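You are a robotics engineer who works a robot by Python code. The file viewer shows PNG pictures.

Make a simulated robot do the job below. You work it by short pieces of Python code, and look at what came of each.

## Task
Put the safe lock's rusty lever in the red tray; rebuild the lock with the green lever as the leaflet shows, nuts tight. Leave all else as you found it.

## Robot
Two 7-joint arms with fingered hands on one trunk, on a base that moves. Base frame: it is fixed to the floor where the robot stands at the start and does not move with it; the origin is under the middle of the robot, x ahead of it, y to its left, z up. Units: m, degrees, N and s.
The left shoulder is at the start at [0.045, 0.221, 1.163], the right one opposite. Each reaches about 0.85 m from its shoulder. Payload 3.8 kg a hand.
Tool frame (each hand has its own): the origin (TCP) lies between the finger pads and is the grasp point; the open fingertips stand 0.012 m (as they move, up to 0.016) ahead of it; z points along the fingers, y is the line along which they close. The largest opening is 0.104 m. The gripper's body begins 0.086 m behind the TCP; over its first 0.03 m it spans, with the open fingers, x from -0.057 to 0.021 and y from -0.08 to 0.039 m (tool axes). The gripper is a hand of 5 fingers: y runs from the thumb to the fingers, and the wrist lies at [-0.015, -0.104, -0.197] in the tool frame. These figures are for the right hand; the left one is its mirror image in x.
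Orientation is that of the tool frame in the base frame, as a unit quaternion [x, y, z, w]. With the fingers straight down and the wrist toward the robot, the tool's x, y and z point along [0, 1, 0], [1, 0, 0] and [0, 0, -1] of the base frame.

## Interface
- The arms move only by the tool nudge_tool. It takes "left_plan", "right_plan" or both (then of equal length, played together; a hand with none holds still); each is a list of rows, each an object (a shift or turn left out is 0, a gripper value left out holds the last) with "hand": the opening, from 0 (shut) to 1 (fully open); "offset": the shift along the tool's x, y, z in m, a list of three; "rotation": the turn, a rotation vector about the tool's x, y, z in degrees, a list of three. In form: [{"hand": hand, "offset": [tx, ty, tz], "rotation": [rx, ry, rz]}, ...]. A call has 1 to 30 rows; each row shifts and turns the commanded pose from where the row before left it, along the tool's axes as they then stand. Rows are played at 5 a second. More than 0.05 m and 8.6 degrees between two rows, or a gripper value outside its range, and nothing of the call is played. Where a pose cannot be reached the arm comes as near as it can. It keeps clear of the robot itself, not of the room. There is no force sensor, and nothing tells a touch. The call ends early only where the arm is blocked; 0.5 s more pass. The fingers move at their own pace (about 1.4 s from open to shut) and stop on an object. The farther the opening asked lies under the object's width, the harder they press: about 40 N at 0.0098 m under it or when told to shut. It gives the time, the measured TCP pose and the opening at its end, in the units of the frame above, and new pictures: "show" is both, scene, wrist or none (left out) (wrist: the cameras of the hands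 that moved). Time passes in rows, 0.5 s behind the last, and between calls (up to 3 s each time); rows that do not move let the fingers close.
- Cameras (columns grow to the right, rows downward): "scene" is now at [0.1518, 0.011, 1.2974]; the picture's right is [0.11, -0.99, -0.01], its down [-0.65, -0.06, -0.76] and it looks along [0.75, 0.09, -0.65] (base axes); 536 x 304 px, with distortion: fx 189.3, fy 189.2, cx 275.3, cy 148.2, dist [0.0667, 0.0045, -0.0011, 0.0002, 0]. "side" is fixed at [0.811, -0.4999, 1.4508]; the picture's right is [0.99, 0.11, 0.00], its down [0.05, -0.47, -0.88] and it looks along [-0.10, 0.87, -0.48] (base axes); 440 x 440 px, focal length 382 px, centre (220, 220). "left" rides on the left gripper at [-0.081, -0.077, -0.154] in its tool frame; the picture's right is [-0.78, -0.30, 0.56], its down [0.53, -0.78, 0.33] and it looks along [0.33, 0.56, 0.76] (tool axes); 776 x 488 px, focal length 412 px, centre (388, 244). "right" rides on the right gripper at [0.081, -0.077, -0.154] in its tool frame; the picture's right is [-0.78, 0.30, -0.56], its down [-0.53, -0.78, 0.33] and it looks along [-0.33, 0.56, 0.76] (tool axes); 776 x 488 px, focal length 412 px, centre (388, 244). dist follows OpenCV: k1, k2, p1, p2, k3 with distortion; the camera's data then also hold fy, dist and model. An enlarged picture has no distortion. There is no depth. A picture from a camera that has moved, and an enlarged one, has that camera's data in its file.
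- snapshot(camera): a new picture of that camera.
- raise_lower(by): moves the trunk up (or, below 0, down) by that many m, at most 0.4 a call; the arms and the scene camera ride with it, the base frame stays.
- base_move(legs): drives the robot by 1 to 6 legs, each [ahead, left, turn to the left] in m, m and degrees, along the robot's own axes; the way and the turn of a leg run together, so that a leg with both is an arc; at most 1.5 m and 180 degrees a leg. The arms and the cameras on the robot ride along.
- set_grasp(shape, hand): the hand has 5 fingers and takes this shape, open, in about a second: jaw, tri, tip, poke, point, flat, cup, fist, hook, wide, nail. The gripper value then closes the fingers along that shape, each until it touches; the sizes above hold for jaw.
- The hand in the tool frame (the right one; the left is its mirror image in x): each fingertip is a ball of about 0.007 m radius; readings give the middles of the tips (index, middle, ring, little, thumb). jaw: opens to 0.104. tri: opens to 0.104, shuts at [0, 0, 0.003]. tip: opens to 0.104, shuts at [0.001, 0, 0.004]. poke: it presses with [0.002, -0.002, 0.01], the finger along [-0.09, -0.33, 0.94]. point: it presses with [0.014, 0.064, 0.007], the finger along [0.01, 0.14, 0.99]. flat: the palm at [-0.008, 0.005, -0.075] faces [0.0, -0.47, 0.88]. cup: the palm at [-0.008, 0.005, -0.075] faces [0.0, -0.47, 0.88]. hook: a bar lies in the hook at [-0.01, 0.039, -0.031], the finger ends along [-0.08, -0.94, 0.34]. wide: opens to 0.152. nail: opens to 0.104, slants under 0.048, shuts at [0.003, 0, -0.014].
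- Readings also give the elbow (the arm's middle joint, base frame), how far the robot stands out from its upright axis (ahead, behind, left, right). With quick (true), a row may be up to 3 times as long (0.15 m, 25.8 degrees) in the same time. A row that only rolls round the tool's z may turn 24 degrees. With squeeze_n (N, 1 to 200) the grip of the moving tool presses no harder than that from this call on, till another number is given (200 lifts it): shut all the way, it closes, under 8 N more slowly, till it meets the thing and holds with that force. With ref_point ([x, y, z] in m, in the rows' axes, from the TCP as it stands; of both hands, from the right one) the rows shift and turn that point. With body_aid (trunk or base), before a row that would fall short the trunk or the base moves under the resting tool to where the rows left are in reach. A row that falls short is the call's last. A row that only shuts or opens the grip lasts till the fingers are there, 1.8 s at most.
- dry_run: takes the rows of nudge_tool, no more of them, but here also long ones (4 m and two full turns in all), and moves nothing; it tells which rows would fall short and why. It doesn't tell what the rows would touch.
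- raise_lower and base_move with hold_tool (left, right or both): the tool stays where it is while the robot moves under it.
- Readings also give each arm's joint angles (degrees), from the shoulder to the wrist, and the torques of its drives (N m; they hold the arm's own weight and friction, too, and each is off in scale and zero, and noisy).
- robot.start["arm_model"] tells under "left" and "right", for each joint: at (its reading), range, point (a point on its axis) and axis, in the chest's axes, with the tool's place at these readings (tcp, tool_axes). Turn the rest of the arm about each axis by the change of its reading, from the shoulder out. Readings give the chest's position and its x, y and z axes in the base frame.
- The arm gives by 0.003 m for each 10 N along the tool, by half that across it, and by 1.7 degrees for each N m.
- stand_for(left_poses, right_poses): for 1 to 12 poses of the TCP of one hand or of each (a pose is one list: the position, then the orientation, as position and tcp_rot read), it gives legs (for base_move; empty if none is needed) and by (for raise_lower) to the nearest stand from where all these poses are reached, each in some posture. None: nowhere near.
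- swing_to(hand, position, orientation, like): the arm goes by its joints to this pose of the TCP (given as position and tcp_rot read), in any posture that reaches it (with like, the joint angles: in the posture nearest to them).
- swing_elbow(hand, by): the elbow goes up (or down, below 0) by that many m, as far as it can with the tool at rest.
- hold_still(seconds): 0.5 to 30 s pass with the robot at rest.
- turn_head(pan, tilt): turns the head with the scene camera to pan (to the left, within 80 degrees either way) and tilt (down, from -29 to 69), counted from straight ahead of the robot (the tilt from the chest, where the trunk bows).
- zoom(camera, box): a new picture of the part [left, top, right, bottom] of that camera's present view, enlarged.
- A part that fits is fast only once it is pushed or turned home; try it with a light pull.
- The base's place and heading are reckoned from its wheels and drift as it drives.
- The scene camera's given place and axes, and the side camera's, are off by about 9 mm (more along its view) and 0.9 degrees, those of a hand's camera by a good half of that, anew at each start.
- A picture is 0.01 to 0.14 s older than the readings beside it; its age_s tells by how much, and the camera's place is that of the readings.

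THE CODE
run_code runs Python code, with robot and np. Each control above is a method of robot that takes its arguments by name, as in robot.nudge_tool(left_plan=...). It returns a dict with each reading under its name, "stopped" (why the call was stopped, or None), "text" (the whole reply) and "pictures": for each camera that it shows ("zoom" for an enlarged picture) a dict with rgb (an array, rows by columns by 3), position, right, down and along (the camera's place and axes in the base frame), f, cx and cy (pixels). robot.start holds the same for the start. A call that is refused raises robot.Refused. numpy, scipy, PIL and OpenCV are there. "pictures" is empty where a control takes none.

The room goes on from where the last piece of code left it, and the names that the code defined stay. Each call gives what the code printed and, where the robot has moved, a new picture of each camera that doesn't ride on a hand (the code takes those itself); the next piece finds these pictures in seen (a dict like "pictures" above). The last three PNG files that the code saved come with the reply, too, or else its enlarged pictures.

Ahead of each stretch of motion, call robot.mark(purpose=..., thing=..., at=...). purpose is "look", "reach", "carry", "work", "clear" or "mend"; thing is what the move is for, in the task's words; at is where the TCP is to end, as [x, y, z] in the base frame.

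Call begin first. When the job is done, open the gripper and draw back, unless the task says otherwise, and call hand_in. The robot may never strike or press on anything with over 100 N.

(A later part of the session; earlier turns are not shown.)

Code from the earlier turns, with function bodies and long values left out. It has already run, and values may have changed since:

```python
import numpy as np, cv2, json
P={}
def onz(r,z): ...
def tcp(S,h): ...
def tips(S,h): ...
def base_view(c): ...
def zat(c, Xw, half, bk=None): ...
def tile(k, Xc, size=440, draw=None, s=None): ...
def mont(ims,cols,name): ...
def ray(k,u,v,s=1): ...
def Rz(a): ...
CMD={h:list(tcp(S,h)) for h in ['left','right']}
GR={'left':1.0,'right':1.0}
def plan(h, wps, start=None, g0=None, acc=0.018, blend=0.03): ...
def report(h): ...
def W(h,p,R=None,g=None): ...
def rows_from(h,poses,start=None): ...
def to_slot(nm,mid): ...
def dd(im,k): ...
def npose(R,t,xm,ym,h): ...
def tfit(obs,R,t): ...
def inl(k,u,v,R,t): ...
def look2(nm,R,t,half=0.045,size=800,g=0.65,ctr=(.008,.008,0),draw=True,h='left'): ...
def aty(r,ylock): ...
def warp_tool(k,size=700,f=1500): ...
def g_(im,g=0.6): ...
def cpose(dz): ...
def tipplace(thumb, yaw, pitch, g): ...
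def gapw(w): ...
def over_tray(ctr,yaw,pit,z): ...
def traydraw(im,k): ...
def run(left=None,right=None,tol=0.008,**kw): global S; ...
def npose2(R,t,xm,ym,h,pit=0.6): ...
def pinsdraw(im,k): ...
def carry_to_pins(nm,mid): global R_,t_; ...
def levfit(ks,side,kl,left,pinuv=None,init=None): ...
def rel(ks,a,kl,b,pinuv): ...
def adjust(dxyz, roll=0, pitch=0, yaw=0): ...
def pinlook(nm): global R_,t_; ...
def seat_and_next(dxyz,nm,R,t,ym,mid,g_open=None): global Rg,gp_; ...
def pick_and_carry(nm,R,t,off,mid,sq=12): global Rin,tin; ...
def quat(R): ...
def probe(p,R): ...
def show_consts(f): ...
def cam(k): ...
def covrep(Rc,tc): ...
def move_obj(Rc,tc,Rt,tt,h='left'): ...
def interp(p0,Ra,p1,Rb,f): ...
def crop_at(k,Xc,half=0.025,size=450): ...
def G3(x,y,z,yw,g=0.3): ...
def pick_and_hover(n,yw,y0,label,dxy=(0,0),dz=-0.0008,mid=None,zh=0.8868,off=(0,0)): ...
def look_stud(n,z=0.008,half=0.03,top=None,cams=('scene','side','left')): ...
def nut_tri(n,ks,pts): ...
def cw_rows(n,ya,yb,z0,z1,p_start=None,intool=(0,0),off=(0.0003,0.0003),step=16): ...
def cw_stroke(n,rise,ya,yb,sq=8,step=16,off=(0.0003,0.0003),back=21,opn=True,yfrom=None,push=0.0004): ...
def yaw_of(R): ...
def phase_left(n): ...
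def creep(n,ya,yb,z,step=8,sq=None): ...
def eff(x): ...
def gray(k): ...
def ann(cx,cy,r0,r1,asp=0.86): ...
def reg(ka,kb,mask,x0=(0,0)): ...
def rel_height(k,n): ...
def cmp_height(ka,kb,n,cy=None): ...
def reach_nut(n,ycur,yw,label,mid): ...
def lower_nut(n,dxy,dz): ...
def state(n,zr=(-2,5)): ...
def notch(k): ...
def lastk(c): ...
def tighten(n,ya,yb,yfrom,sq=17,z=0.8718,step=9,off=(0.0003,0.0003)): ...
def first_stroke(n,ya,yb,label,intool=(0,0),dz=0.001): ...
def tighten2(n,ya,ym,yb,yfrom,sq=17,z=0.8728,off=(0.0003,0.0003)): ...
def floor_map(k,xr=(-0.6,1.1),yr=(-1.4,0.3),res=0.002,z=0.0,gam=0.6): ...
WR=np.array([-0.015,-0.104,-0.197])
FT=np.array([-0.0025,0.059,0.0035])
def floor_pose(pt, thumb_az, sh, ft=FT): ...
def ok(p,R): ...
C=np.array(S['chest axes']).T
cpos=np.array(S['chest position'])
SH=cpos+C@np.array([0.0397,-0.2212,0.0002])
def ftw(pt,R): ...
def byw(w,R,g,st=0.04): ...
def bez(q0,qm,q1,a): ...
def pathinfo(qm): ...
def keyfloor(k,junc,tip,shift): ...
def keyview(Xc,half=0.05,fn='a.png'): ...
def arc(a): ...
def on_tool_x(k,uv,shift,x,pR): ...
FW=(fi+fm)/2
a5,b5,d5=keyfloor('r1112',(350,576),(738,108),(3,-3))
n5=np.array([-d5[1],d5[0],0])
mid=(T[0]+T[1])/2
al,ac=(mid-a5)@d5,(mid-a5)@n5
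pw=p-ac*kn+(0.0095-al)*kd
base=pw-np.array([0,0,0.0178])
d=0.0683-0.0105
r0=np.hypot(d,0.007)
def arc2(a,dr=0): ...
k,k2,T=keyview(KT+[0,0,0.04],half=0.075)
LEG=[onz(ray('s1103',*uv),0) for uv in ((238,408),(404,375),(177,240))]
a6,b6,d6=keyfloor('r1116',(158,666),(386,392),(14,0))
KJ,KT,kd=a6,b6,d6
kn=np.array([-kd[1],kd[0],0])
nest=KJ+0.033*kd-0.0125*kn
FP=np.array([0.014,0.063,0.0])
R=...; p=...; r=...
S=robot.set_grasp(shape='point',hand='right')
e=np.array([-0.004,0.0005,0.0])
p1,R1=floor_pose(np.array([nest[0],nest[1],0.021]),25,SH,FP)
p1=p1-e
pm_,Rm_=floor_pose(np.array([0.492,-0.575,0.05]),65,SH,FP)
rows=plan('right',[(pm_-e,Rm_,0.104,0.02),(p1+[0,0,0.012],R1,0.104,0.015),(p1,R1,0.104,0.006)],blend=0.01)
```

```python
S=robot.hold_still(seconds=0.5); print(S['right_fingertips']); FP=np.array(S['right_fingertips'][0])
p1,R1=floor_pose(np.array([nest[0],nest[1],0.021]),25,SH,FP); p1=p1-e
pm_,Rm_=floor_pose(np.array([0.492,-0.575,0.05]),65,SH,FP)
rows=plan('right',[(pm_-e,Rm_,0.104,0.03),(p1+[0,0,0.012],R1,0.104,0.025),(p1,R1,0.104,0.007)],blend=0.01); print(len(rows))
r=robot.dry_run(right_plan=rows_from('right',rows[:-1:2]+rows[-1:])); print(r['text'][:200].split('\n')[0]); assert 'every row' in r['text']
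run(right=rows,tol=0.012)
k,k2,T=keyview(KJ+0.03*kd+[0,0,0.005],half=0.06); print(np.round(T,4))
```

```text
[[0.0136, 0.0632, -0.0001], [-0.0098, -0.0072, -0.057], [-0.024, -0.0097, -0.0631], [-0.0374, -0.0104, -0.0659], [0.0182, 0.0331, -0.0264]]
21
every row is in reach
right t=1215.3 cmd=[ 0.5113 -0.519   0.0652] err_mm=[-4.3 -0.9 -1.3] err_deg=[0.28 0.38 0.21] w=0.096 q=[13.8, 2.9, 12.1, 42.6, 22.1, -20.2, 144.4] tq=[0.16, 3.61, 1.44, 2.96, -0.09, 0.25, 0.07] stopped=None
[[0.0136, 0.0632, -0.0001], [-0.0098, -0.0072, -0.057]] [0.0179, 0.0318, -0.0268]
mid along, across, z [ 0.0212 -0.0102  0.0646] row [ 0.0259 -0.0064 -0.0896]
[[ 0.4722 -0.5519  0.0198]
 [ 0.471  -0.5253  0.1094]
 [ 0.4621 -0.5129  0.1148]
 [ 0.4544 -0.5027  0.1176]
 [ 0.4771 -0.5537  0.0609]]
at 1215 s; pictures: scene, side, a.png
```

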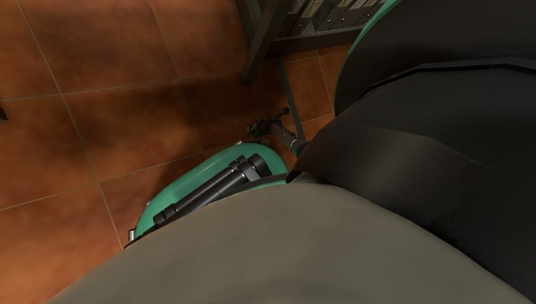

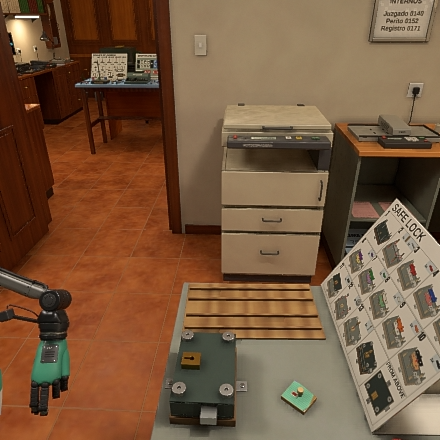

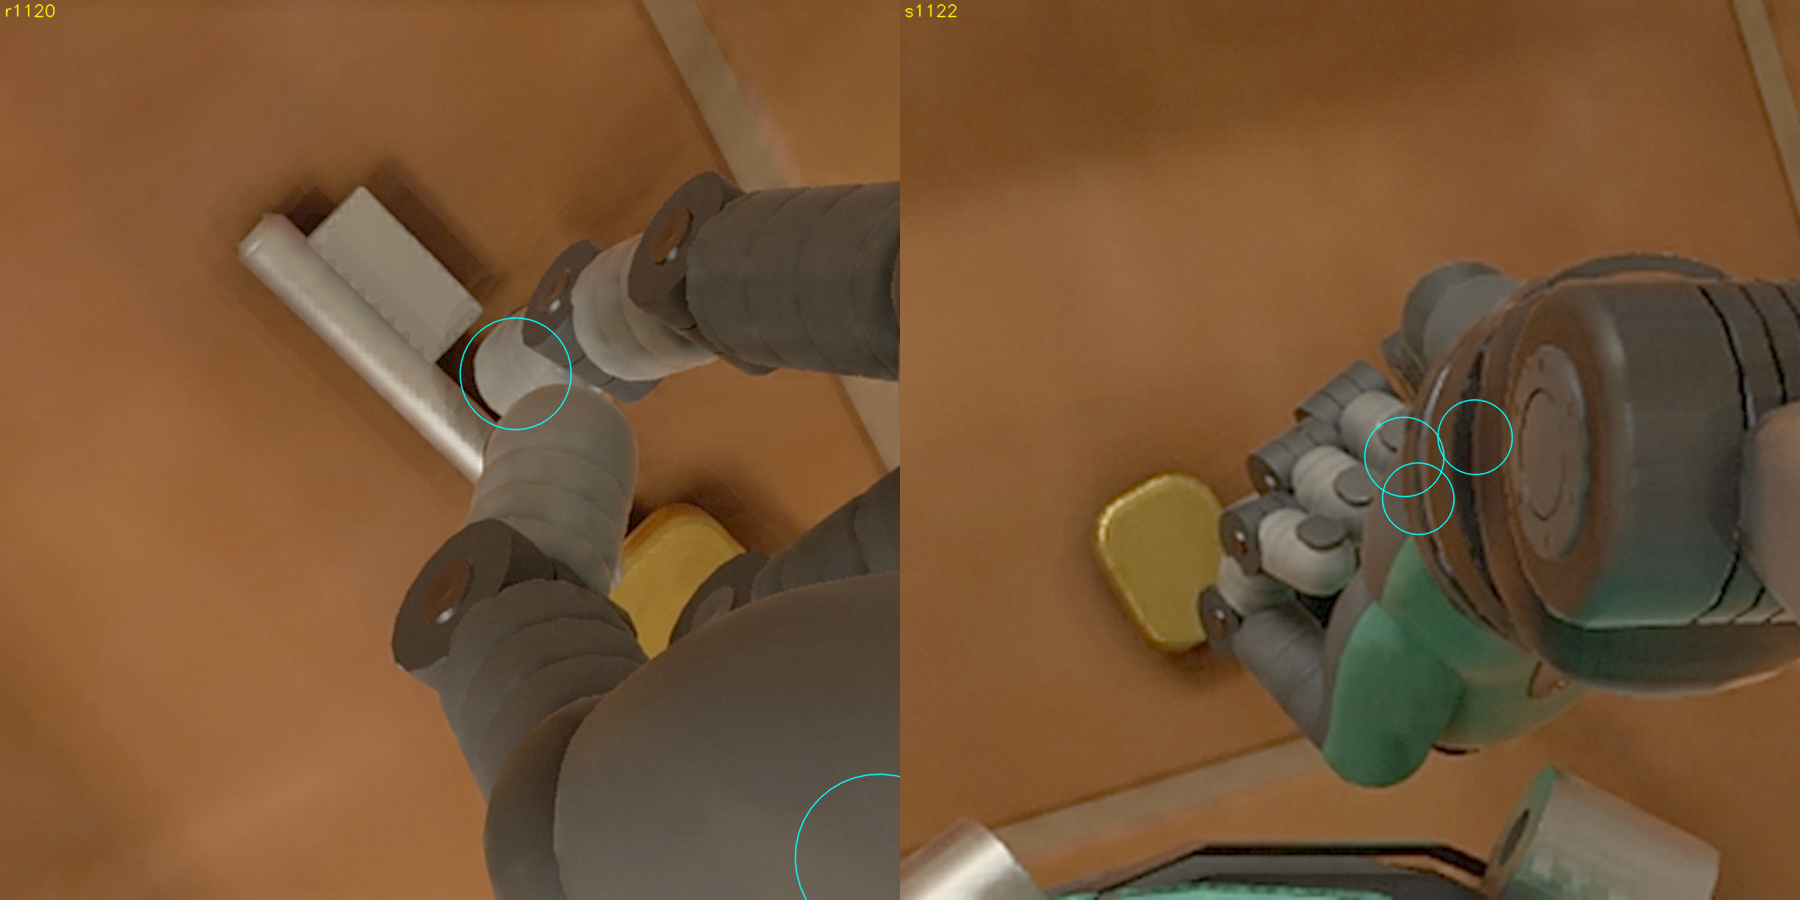

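```python
sf=(13,-4)
def fl(k,uv,z,sf): return onz(ray(k,uv[0]-sf[0],uv[1]-sf[1]),z)
bo=fl('r1120',(483,311),0.0055,sf); bi=fl('r1120',(433,364),0.0055,sf); bt=fl('r1120',(361,186),0.0055,sf); tp=fl('r1120',(256,232),0.004,sf)
print(np.round([bo,bi,bt,tp],4)); dd=(bt-bo)/np.linalg.norm(bt-bo); print(np.degrees(np.arctan2(dd[1],dd[0])),np.linalg.norm(bt-bo),np.linalg.norm(bo-bi))
nn=np.array([-dd[1],dd[0],0]); print('finger rel inner corner: along, across',(T[0]-bi)@dd,(T[0]-bi)@nn)
```

```text
[[ 0.4729 -0.558   0.0055]
 [ 0.4821 -0.5551  0.0055]
 [ 0.4791 -0.5799  0.0055]
 [ 0.4937 -0.5812  0.004 ]]
-74.13081718521461 0.02282256599258254 0.009662604860059848
finger rel inner corner: along, across -0.005743440396534543 -0.008575642258556655
at 1215 s; pictures: none, as the robot has not moved
```

```python
e=T[0]-(CMD['right'][0]+CMD['right'][1]@FP); print('e',e)
e=np.array([e[0],e[1],-0.0008])
def fing(pt,az,ft=None,sh=None):
    p,R=floor_pose(np.array(pt,float),az,SH if sh is None else sh,FP if ft is None else ft); return (p-e,R,1.0)
n0=T[0]-0.003*dd; n0[2]=0.0085
path=[((n0[0],n0[1],0.017),25),((n0[0],n0[1],0.012),25),((n0[0],n0[1],0.0085),25),((n0[0]+0.002,n0[1]-0.003,0.0085),24),((n0[0]+0.006,n0[1]-0.006,0.0085),23)]
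for i in range(1,7): path.append(((n0[0]+0.006+0.0065*i,n0[1]-0.006-0.0002*i,0.0085),23-2.8*i))
rows=[fing(*x) for x in path]
r=robot.dry_run(right_plan=rows_from('right',rows)); print(r['text'][:200].split('\n')[0]); assert 'every row' in r['text']
run(right=rows,tol=0.012)
T=tips(S,'right'); k,k2,T=keyview(np.array([T[0][0]-0.01,T[0][1]+0.005,0.005]),half=0.065); print(np.round(T[0],4))
```

```text
e [-0.0045 -0.0008 -0.0012]
every row is in reach
time: 1217.6
left_position: [0.3433, 0.0287, 0.6806]
left_tcp_rot: [0.982, 0.168, -0.09, 0.015]
left_gripper_width: 0.0492
left_shape: tri
left_fingertips: [[-0.0091, 0.0315, 0.004], [0.0072, 0.0314, 0.0044], [0.0247, -0.0077, -0.055], [0.0359, -0.0076, -0.0616], [0.0007, -0.0324, 0.0028]]
left_joint angles: [83.6, 119.0, -59.0, 143.7, 138.1, -69.6, -71.7]
left_joint torques: [2.93, 5.17, 6.61, -1.54, 0.86, 0.04, 0.11]
left_elbow: [0.0367, 0.1571, 0.9544]
right_position: [0.5225, -0.5406, 0.05]
right_tcp_rot: [0.72, -0.6, 0.223, -0.266]
right_gripper_width: 0.096
right_shape: point
right_fingertips: [[0.0144, 0.0595, 0.0004], [-0.0098, -0.0072, -0.057], [-0.0247, -0.0092, -0.0629], [-0.0371, -0.0094, -0.0669], [0.0179, 0.0318, -0.0268]]
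right_joint angles: [24.1, 3.4, 20.0, 28.4, 17.7, -20.4, 154.1]
right_joint torques: [-0.75, 3.22, 0.6, 1.42, 0.69, 0.71, -0.13]
right_elbow: [0.3701, -0.5043, 0.5783]
right joints allow a turn about the tool's z of: [20.0, 0.0]
trunk travel left (down, up): [-0.001, 0.456]
robot x, y, heading: [0.1433, -0.3238, 20.1]
stands out: [0.409, 0.388, 0.562, 0.363]
chest position: [0.256, -0.2826, 0.8908]
chest axes: [[0.8053, 0.2978, -0.5127], [-0.347, 0.9379, -0.0003], [0.4807, 0.1782, 0.8586]]
head pan, tilt: [-40.1, 61.9]
stopped in row 10 (right hand): the arm was blocked; the commanded pose is now the measured one
right t=1217.6 cmd=[ 0.5601 -0.5375  0.0575] err_mm=[-37.6  -3.1  -7.5] err_deg=[-1.5   8.97  4.12] w=0.096 q=[24.1, 3.4, 20.0, 28.4, 17.7, -20.4, 154.1] tq=[-0.75, 3.22, 0.6, 1.42, 0.69, 0.71, -0.13] stopped=stopped in row 10 (right hand): the arm was blocked; the commanded pose is now the measured one
Traceback (most recent call last):
  File "code283", line 10, in <module>
    run(right=rows,tol=0.012)
    ~~~^^^^^^^^^^^^^^^^^^^^^^
  File "code163", line 10, in run
    _run0(**{h:pl[h][i:i+sz] for h in pl},**kw)
    ~~~~~^^^^^^^^^^^^^^^^^^^^^^^^^^^^^^^^^^^^^^
  File "code38", line 18, in run
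    raise RuntimeError('stopped: '+str(S['stopped']))
RuntimeError: stopped: stopped in row 10 (right hand): the arm was blocked; the commanded pose is now the measured one
at 1218 s; pictures: scene, side
```

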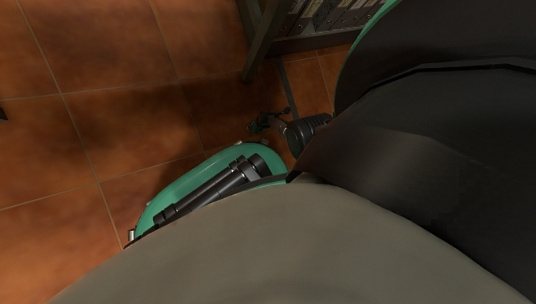

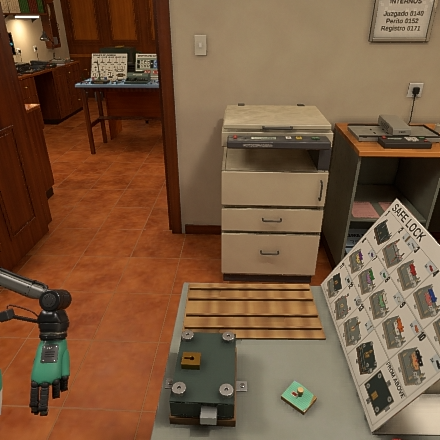

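```python
CMD['right']=[x.copy() for x in tcp(S,'right')]
T=tips(S,'right'); print(np.round(T,4)); k,k2,T=keyview(np.array([T[0][0],T[0][1]+0.005,0.005]),half=0.065)
```

```text
[[ 0.4809 -0.5629  0.011 ]
 [ 0.4896 -0.5366  0.0979]
 [ 0.4846 -0.5223  0.1037]
 [ 0.48   -0.5105  0.1068]
 [ 0.4848 -0.5657  0.0497]]
[[0.0144, 0.0595, 0.0004], [-0.0098, -0.0072, -0.057]] [0.0179, 0.0318, -0.0268]
mid along, across, z [ 0.0358 -0.0003  0.0544] row [ 0.0228 -0.0158 -0.087 ]
at 1218 s; pictures: a.png
```

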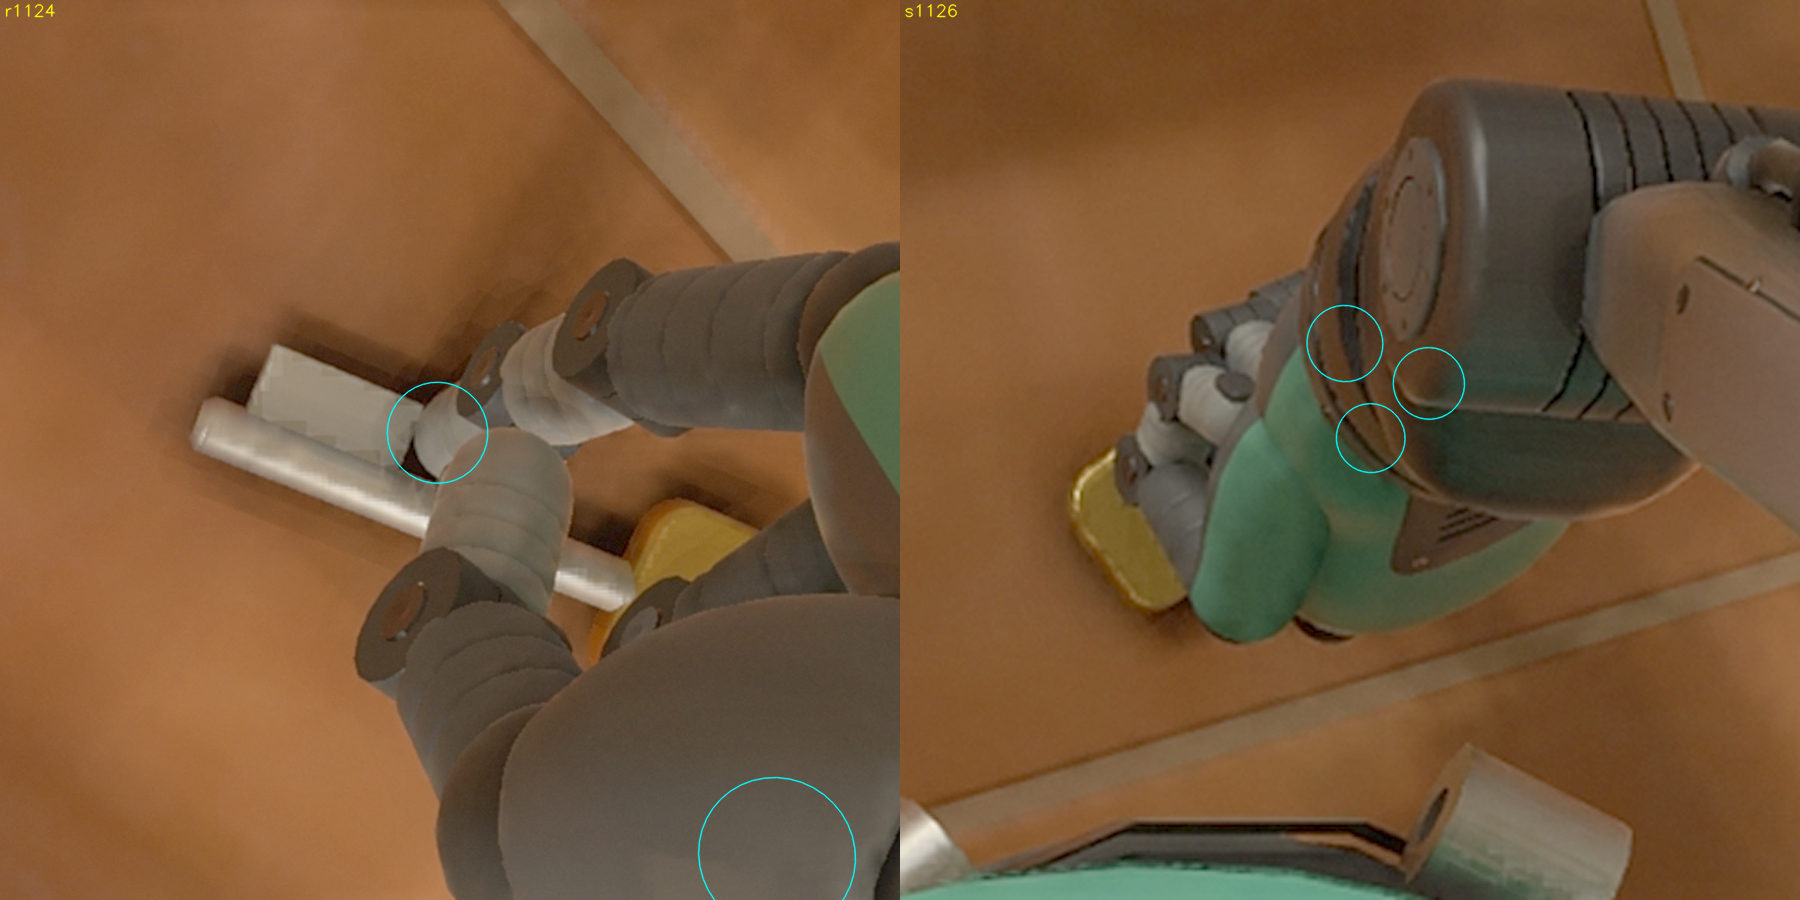

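```python
p,R=CMD['right']; p=p.copy(); R=R.copy()
dirp=np.array([np.cos(np.radians(-8)),np.sin(np.radians(-8)),0])
pu=p+np.array([0,0,0.0025])
print('free fingertip z if unbent',(p+R@FP)[2])
rows=[(pu,R,1.0)]+[(pu+dirp*s,R,1.0) for s in (0.003,0.007,0.012,0.017,0.021)]
r=robot.dry_run(right_plan=rows_from('right',rows)); print(r['text'][:200].split('\n')[0]); assert 'every row' in r['text']
run(right=rows,tol=0.012)
T=tips(S,'right'); print(np.round(T[0],4)); k,k2,T=keyview(np.array([T[0][0],T[0][1]+0.005,0.005]),half=0.065)
```

```text
free fingertip z if unbent 0.008935668770679299
every row is in reach
right t=1219.7 cmd=[ 0.5433 -0.5435  0.0525] err_mm=[-0.4  4.5  1. ] err_deg=[ 0.49 -2.22  0.63] w=0.0 q=[25.3, 4.3, 19.5, 27.9, 21.0, -19.4, 150.9] tq=[1.18, 3.68, 1.76, 2.42, -0.14, 0.18, 0.05] stopped=None
[ 0.5006 -0.5619  0.0105]
[[0.0144, 0.0629, 0.0002], [-0.0098, -0.0072, -0.057]] [0.0179, 0.0318, -0.0268]
mid along, across, z [0.0404 0.0183 0.0553] row [ 0.0229 -0.0147 -0.0896]
at 1220 s; pictures: scene, side, a.png
```

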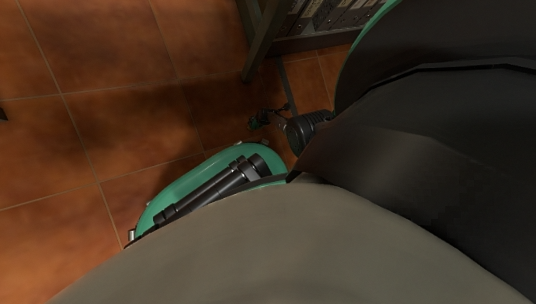

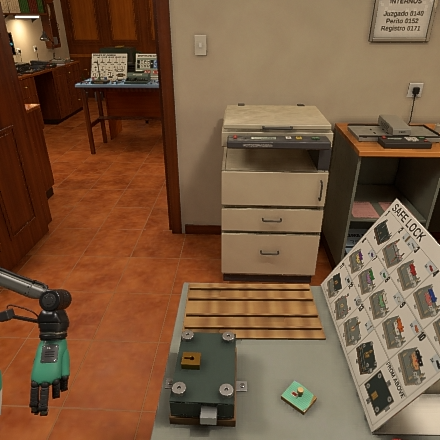

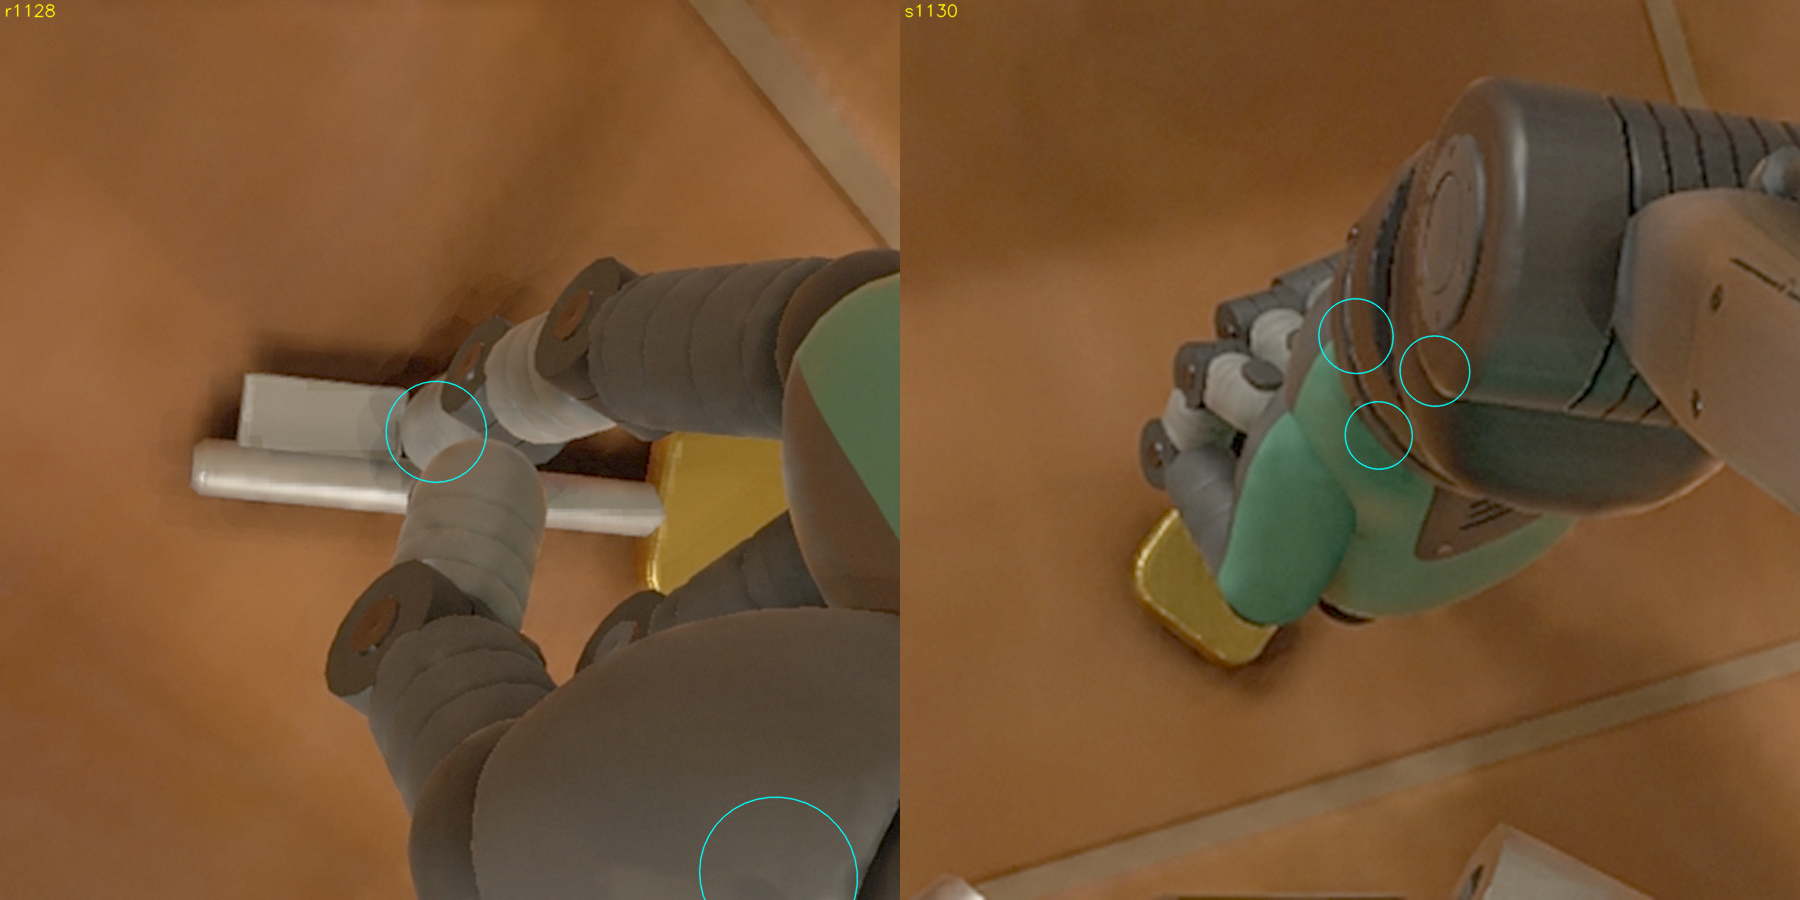

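```python
p,R=CMD['right']; p=p.copy(); R=R.copy()
dv=np.array([0.026,0.012,0.0])
rows=[(p+dv*s+[0,0,0.0008],R,1.0) for s in (0.1,0.28,0.48,0.68,0.87,1.0)]
print('reach left',0.6227-np.linalg.norm(rows[-1][0]+R@WR-SH))
r=robot.dry_run(right_plan=rows_from('right',rows)); print(r['text'][:200].split('\n')[0]); assert 'every row' in r['text']
run(right=rows,tol=0.012)
T=tips(S,'right'); print(np.round(T[0],4)); k,k2,T=keyview(np.array([T[0][0],T[0][1]+0.005,0.005]),half=0.065)
```

```text
reach left 0.0012748342532439283
every row is in reach
right t=1221.6 cmd=[ 0.5693 -0.5315  0.0533] err_mm=[-1.2  4.1  0.7] err_deg=[ 0.49 -2.22  0.63] w=0.0 q=[29.5, 4.4, 20.0, 24.9, 16.8, -20.1, 154.0] tq=[2.3, 3.77, 1.64, 2.34, 0.02, 0.28, 0.1] stopped=None
[ 0.5258 -0.5503  0.011 ]
[[0.0144, 0.0629, 0.0002], [-0.0098, -0.0072, -0.057]] [0.0179, 0.0318, -0.0268]
mid along, across, z [0.0365 0.0457 0.0558] row [ 0.0229 -0.0147 -0.0896]
at 1222 s; pictures: scene, side, a.png
```

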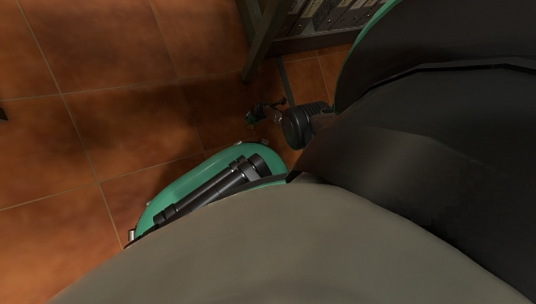

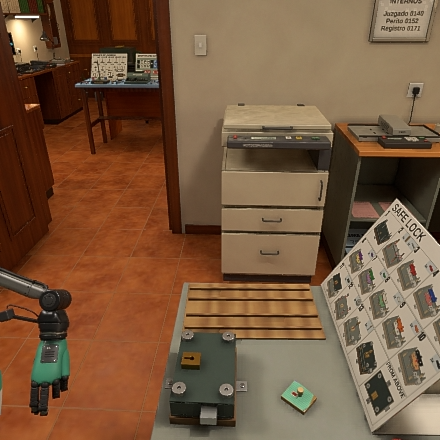

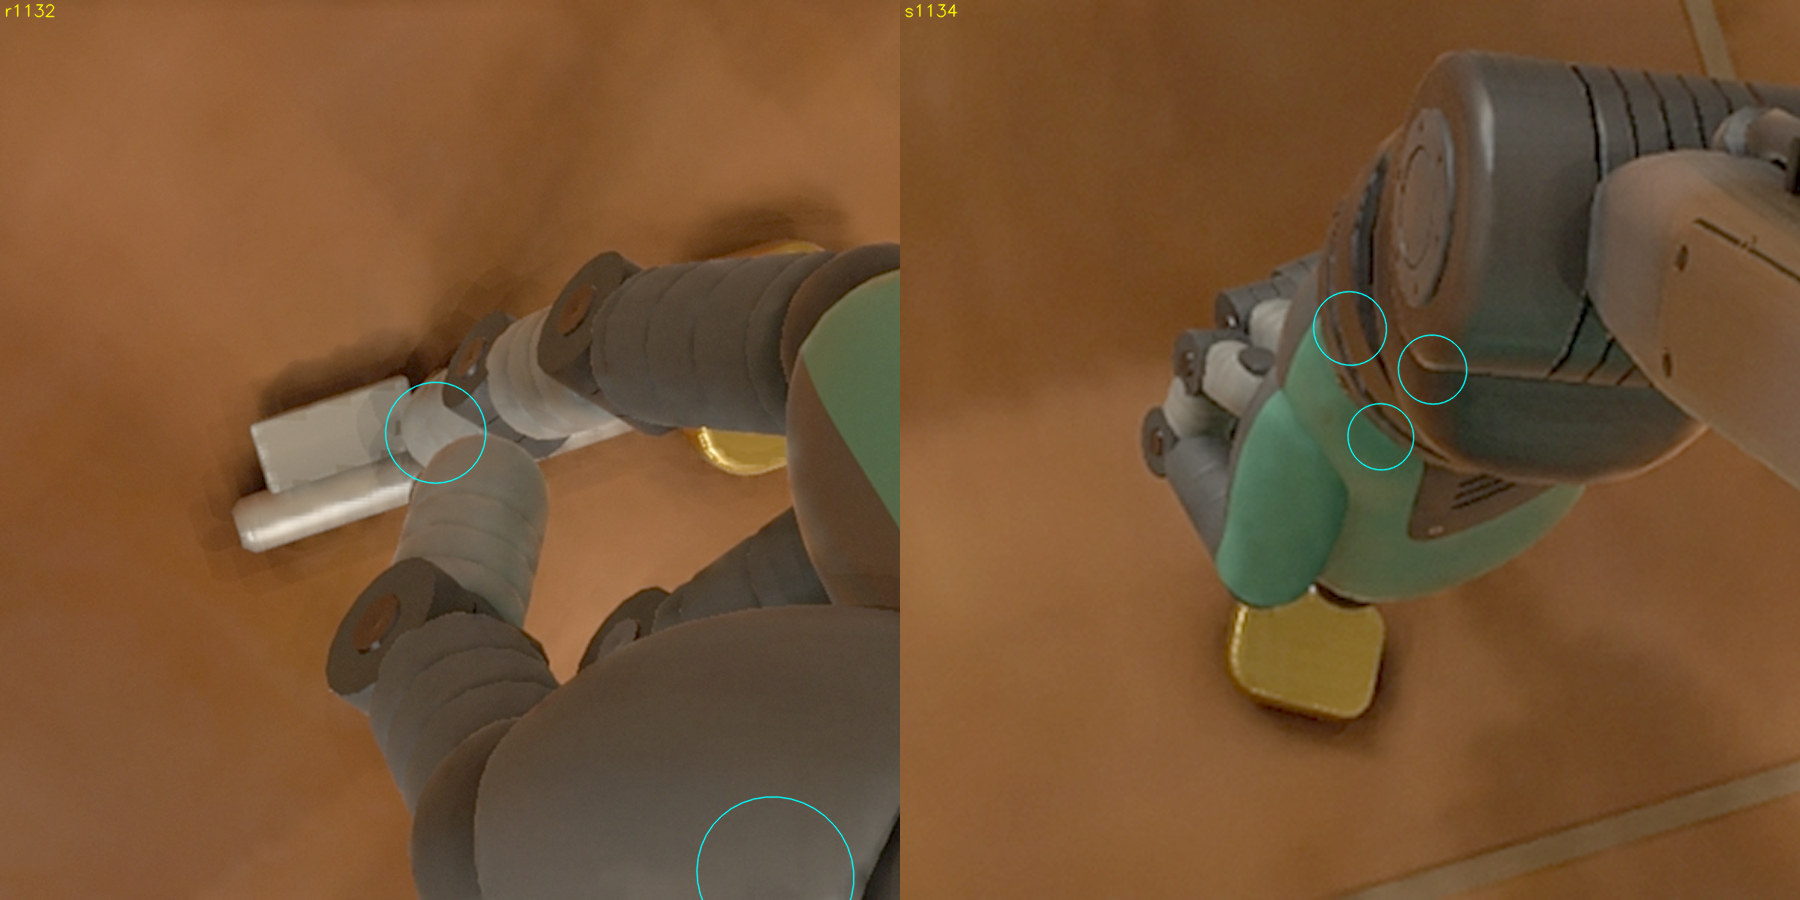

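```python
print('scene cam',P[k2]['position'],'left',S['left_position'],S['stands out'])
pl,Rl=tcp(S,'left'); print('left wrist',pl+Rl@[0.015,-0.104,-0.197],'left cam',pl+Rl@[-0.081,-0.077,-0.154])
def ride(dx,dy):
    global S,SH,C,cpos
    bx,by,bh=S['robot x, y, heading']; v=Rz(bh)[:2,:2].T@np.array([dx,dy])
    S=robot.base_move(legs=[[float(v[0]),float(v[1]),0.0]])
    print(S['stopped'],S['robot x, y, heading'],S['stands out'],S['text'].split('\n')[-1])
    for h in ('left','right'): CMD[h]=[x.copy() for x in tcp(S,h)]
    C=np.array(S['chest axes']).T; cpos=np.array(S['chest position']); SH=cpos+C@np.array([0.0397,-0.2212,0.0002])
    report('right')
ride(0.06,-0.014)
T=tips(S,'right'); print(np.round(T[0],4)); k,k2,T=keyview(np.array([T[0][0],T[0][1]+0.005,0.005]),half=0.065)
```

```text
scene cam [ 0.3892 -0.2805  0.9363] left [0.3444, 0.0272, 0.6811] [0.409, 0.388, 0.562, 0.368]
left wrist [0.3575 0.1419 0.8722] left cam [0.2701 0.0825 0.8473]
None [0.2028, -0.339, 20.1] [0.41, 0.363, 0.562, 0.368] head pan, tilt: [-40.1, 61.9]
right t=1224.1 cmd=[ 0.6275 -0.5434  0.0549] err_mm=[0. 0. 0.] err_deg=[0. 0. 0.] w=0.0 q=[29.5, 4.5, 20.0, 24.8, 16.8, -20.2, 154.1] tq=[2.35, 3.6, 1.63, 3.3, -0.1, 0.27, 0.09] stopped=None
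[ 0.5851 -0.5662  0.012 ]
[[0.0144, 0.0629, 0.0002], [-0.0098, -0.0072, -0.057]] [0.0179, 0.0318, -0.0268]
mid along, across, z [0.0688 0.0981 0.0568] row [ 0.0227 -0.0149 -0.0896]
at 1224 s; pictures: scene, side, a.png
```

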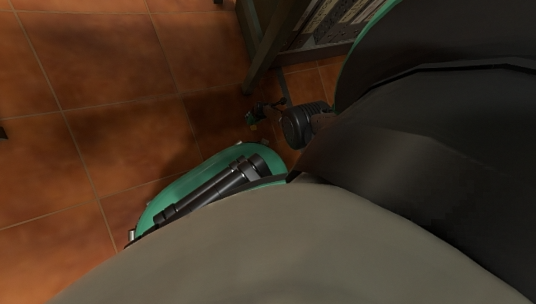

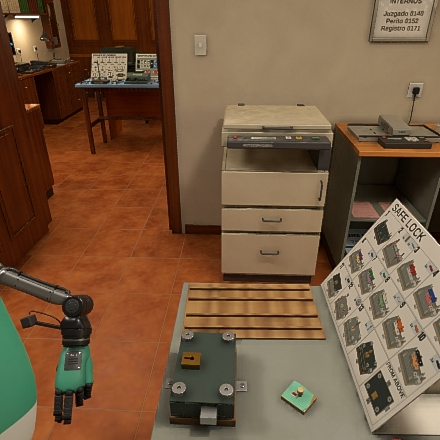

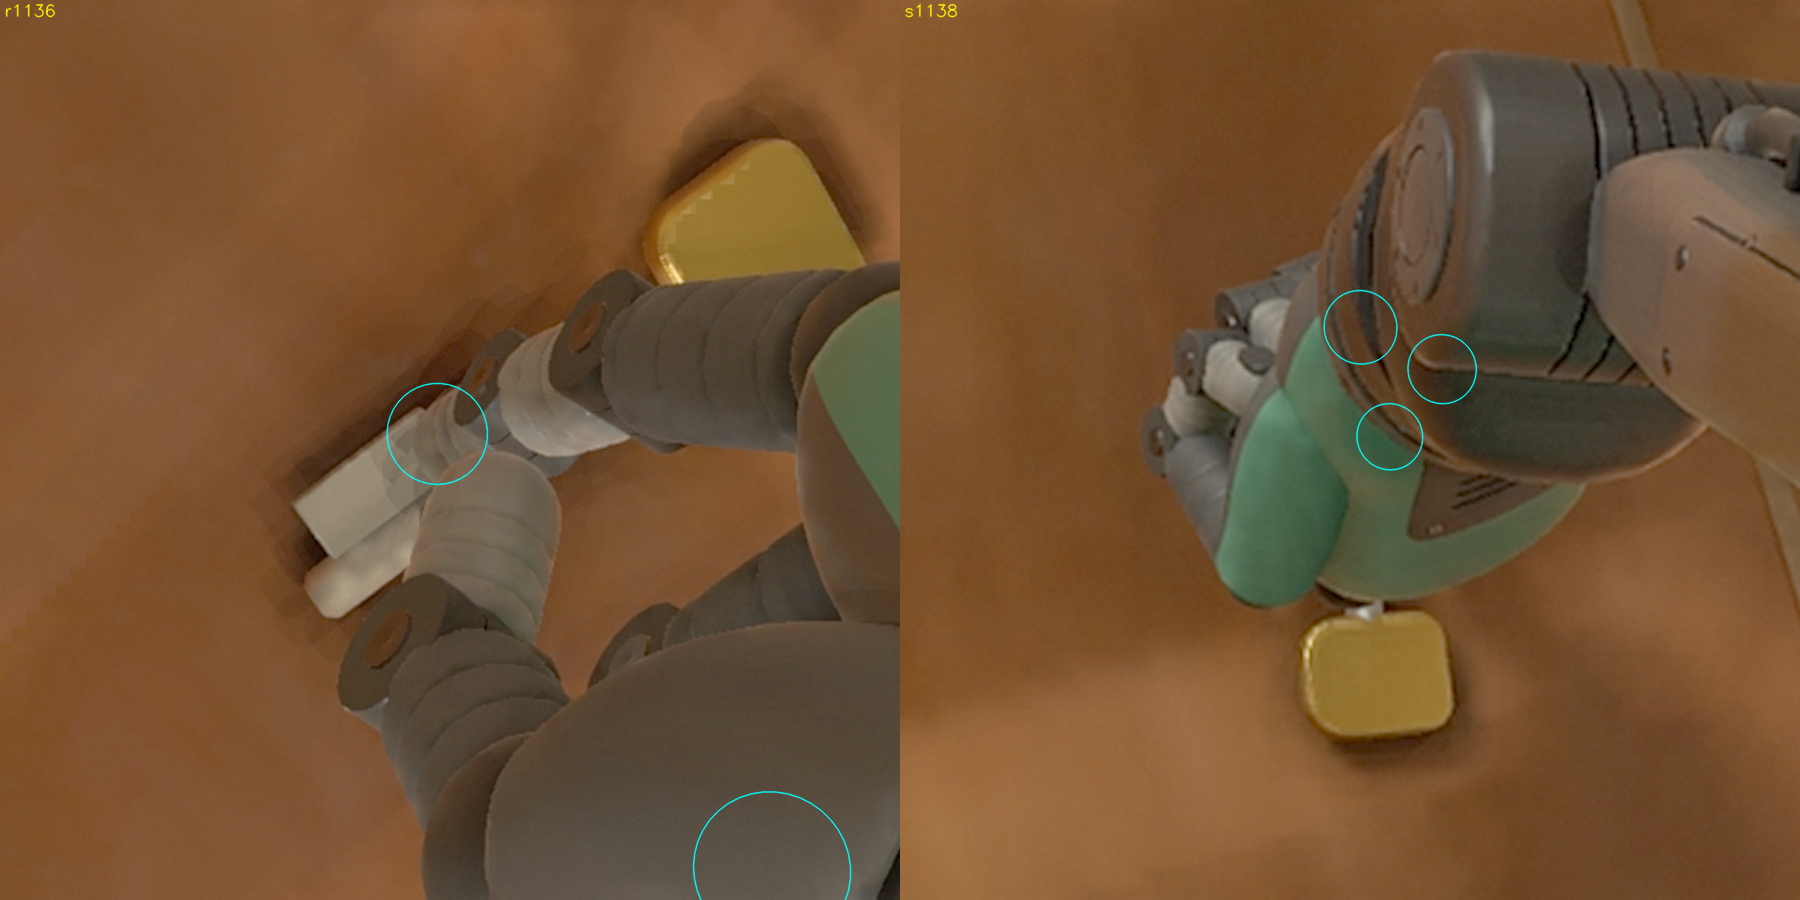

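```python
sf=(12,14)
bt=fl('r1136',(292,505),0.0055,sf); bo=fl('r1136',(417,406),0.0055,sf); tp=fl('r1136',(316,600),0.004,sf)
dd=(bt-bo)/np.linalg.norm(bt-bo); print('tip',tp,'az',np.degrees(np.arctan2(dd[1],dd[0])),'tip rel finger',tp-T[0])
j=onz(ray('s1138',467,620),0.004); tt=onz(ray('s1138',481,738),0.007); print('junction',j,'top',tt)
k=base_view('right'); k3=zat('scene',np.array([0.68,-0.57,0.0]),0.09); tile(k3,None,800)
mont([floor_map(kk,(0.49,0.77),(-0.70,-0.45),0.0003,0.0,gam=0.5) for kk in (k,k3)],2,'a.png')
```

```text
tip [ 0.6141 -0.5611  0.004 ] az -5.371670722033603 tip rel finger [ 0.029   0.0051 -0.008 ]
junction [ 0.5487 -0.5533  0.004 ] top [ 0.5231 -0.5489  0.007 ]
at 1224 s; pictures: a.png
```

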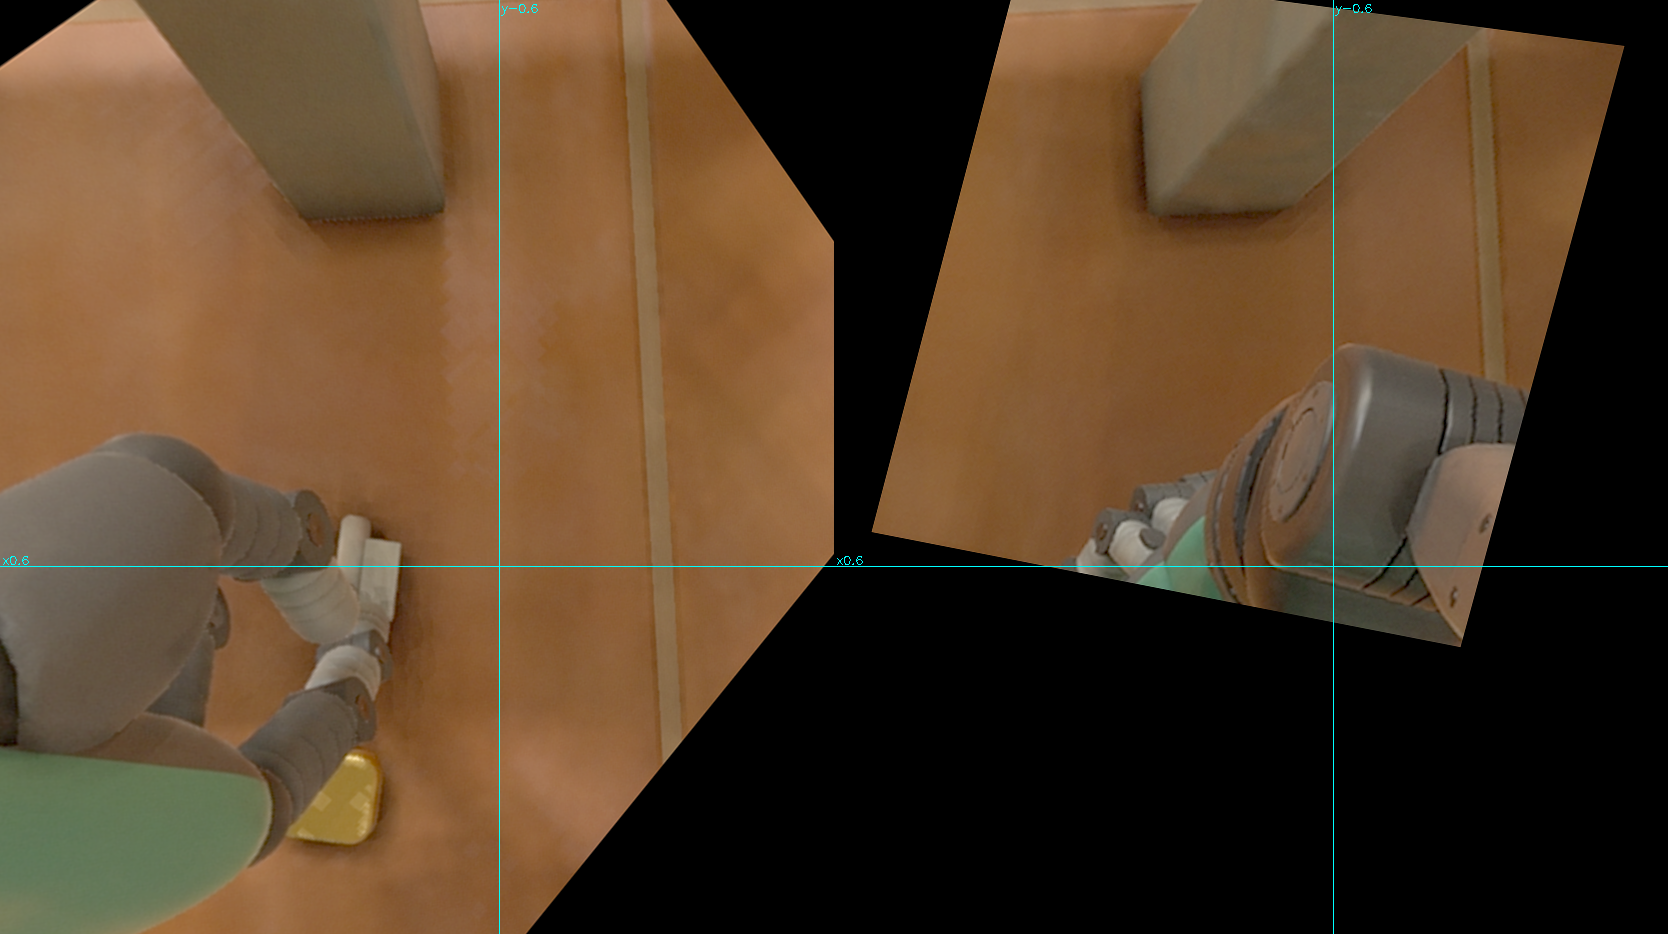

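```python
p0,R0_=CMD['right']
for ft,nm in ((FT,'tri'),(FW,'wide')):
  for back in (0.072,0.06,0.045):
    pt=T[0]+np.array([-back,0.008,0]); pt[2]=0.009
    p,R=floor_pose(pt,3.5,SH,ft)
    r=robot.dry_run(right_plan=rows_from('right',[(p0+[0,0,0.02],R0_,1.0),(*interp(p0+[0,0,0.02],R0_,p+[0,0,0.02],R,0.5),1.0),(p+[0,0,0.02],R,1.0),(p,R,1.0)])); print(nm,back,np.round(np.linalg.norm((pt-SH)[:2]),3),r['text'][:200].split('\n')[0])
print(S['right_joint angles'],S['right_elbow'])
```

```text
tri 0.072 0.11 every row is in reach
tri 0.06 0.12 every row is in reach
tri 0.045 0.133 every row is in reach
wide 0.072 0.11 every row is in reach
wide 0.06 0.12 every row is in reach
wide 0.045 0.133 every row is in reach
[29.5, 4.5, 20.0, 24.8, 16.8, -20.2, 154.1] [0.4564, -0.516, 0.5787]
at 1224 s; pictures: scene, side
```

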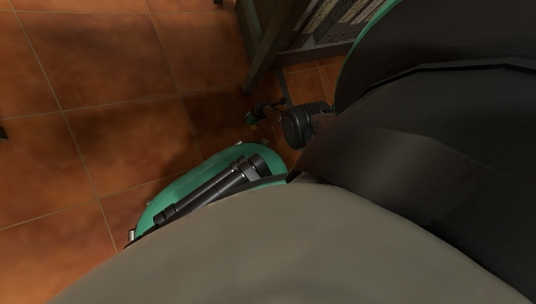

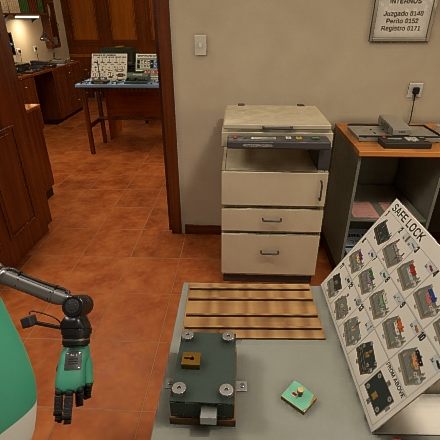

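```python
ride(0.070,-0.010)
T=tips(S,'right'); print(np.round(T[0],4))
k=base_view('right'); k3=zat('scene',np.array([0.65,-0.57,0.0]),0.09); tile(k3,None,800)
mont([floor_map(kk,(0.55,0.77),(-0.68,-0.46),0.00025,0.0,gam=0.5) for kk in (k,k3)],2,'a.png')
```

```text
None [0.2742, -0.3467, 20.4] [0.409, 0.392, 0.562, 0.368] head pan, tilt: [-40.1, 61.9]
right t=1225.8 cmd=[ 0.6976 -0.5509  0.0547] err_mm=[0. 0. 0.] err_deg=[0. 0. 0.] w=0.0 q=[29.5, 4.5, 20.0, 24.8, 16.9, -20.1, 154.0] tq=[1.74, 3.32, 1.38, 2.73, -0.16, 0.26, 0.09] stopped=None
[ 0.6558 -0.573   0.0124]
at 1226 s; pictures: scene, side, a.png
```

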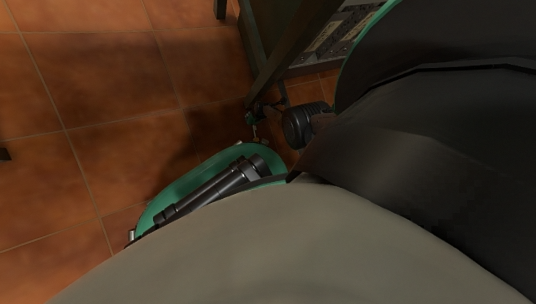

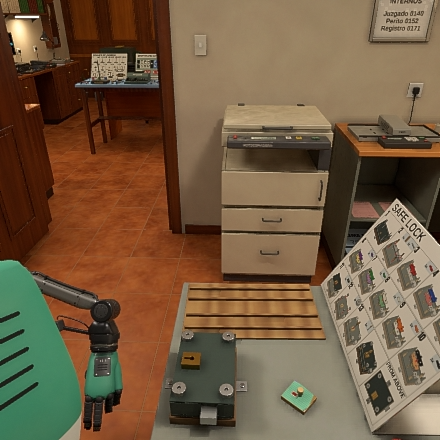

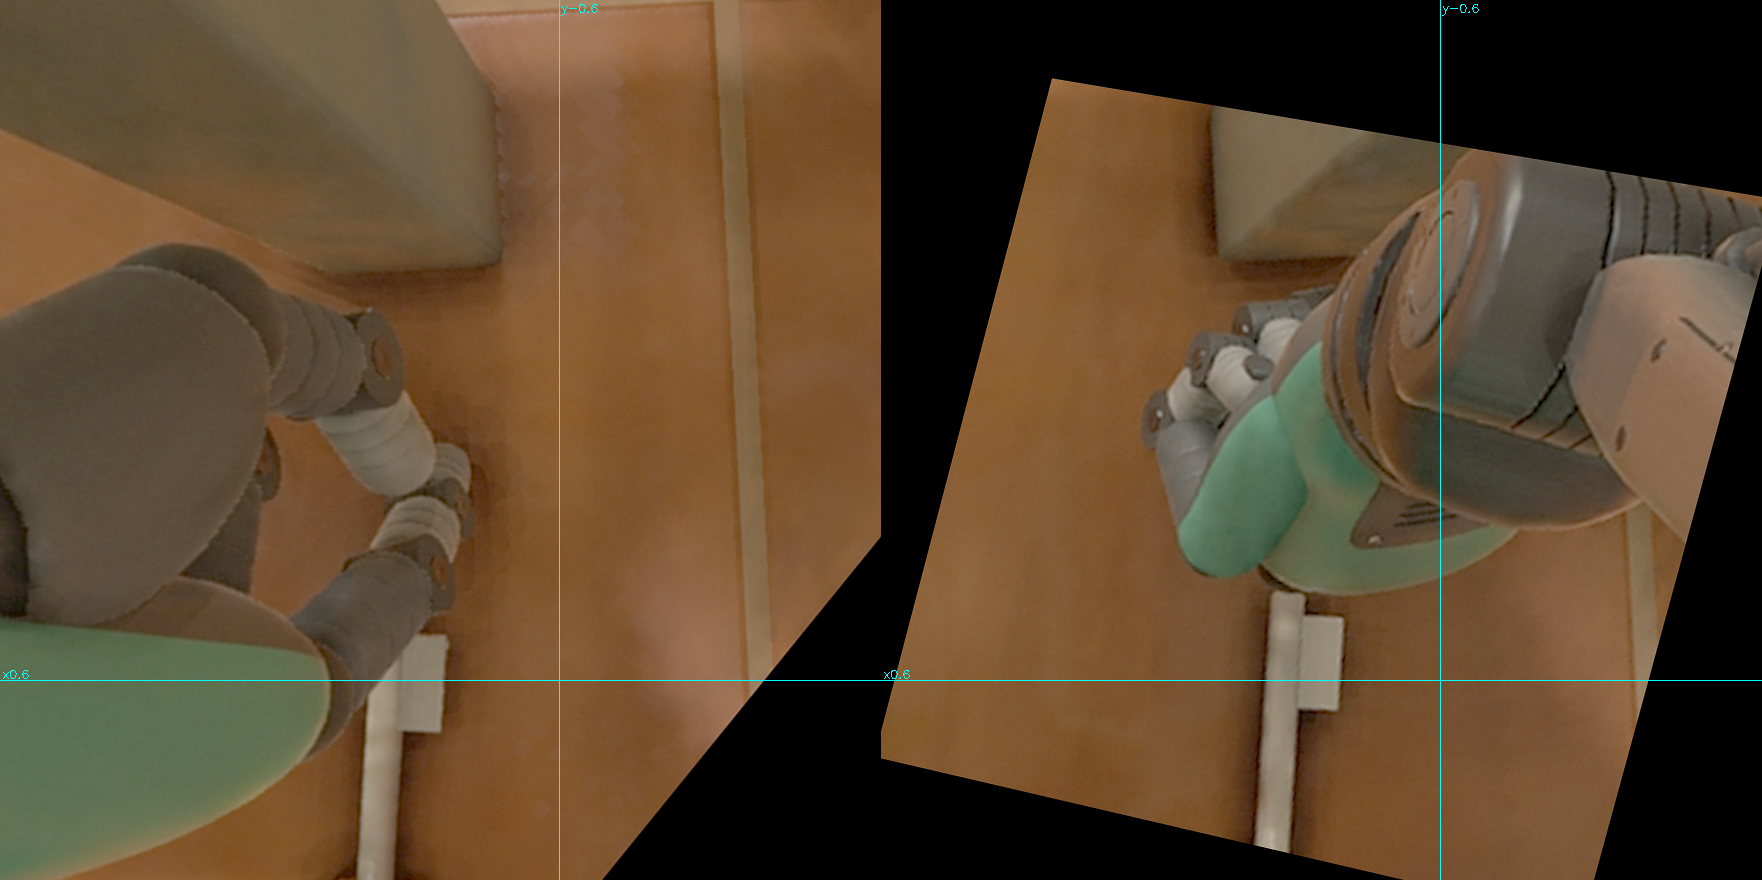

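```python
k3=zat('scene',np.array([0.57,-0.55,0.0]),0.09); im=g_(tile(k3,None,800),0.5)
mont([floor_map(k3,(0.47,0.67),(-0.65,-0.45),0.00025,0.004,gam=0.5),floor_map(k,(0.47,0.67),(-0.65,-0.45),0.00025,0.004,gam=0.5)],2,'a.png')
```

```text
at 1226 s; pictures: a.png
```

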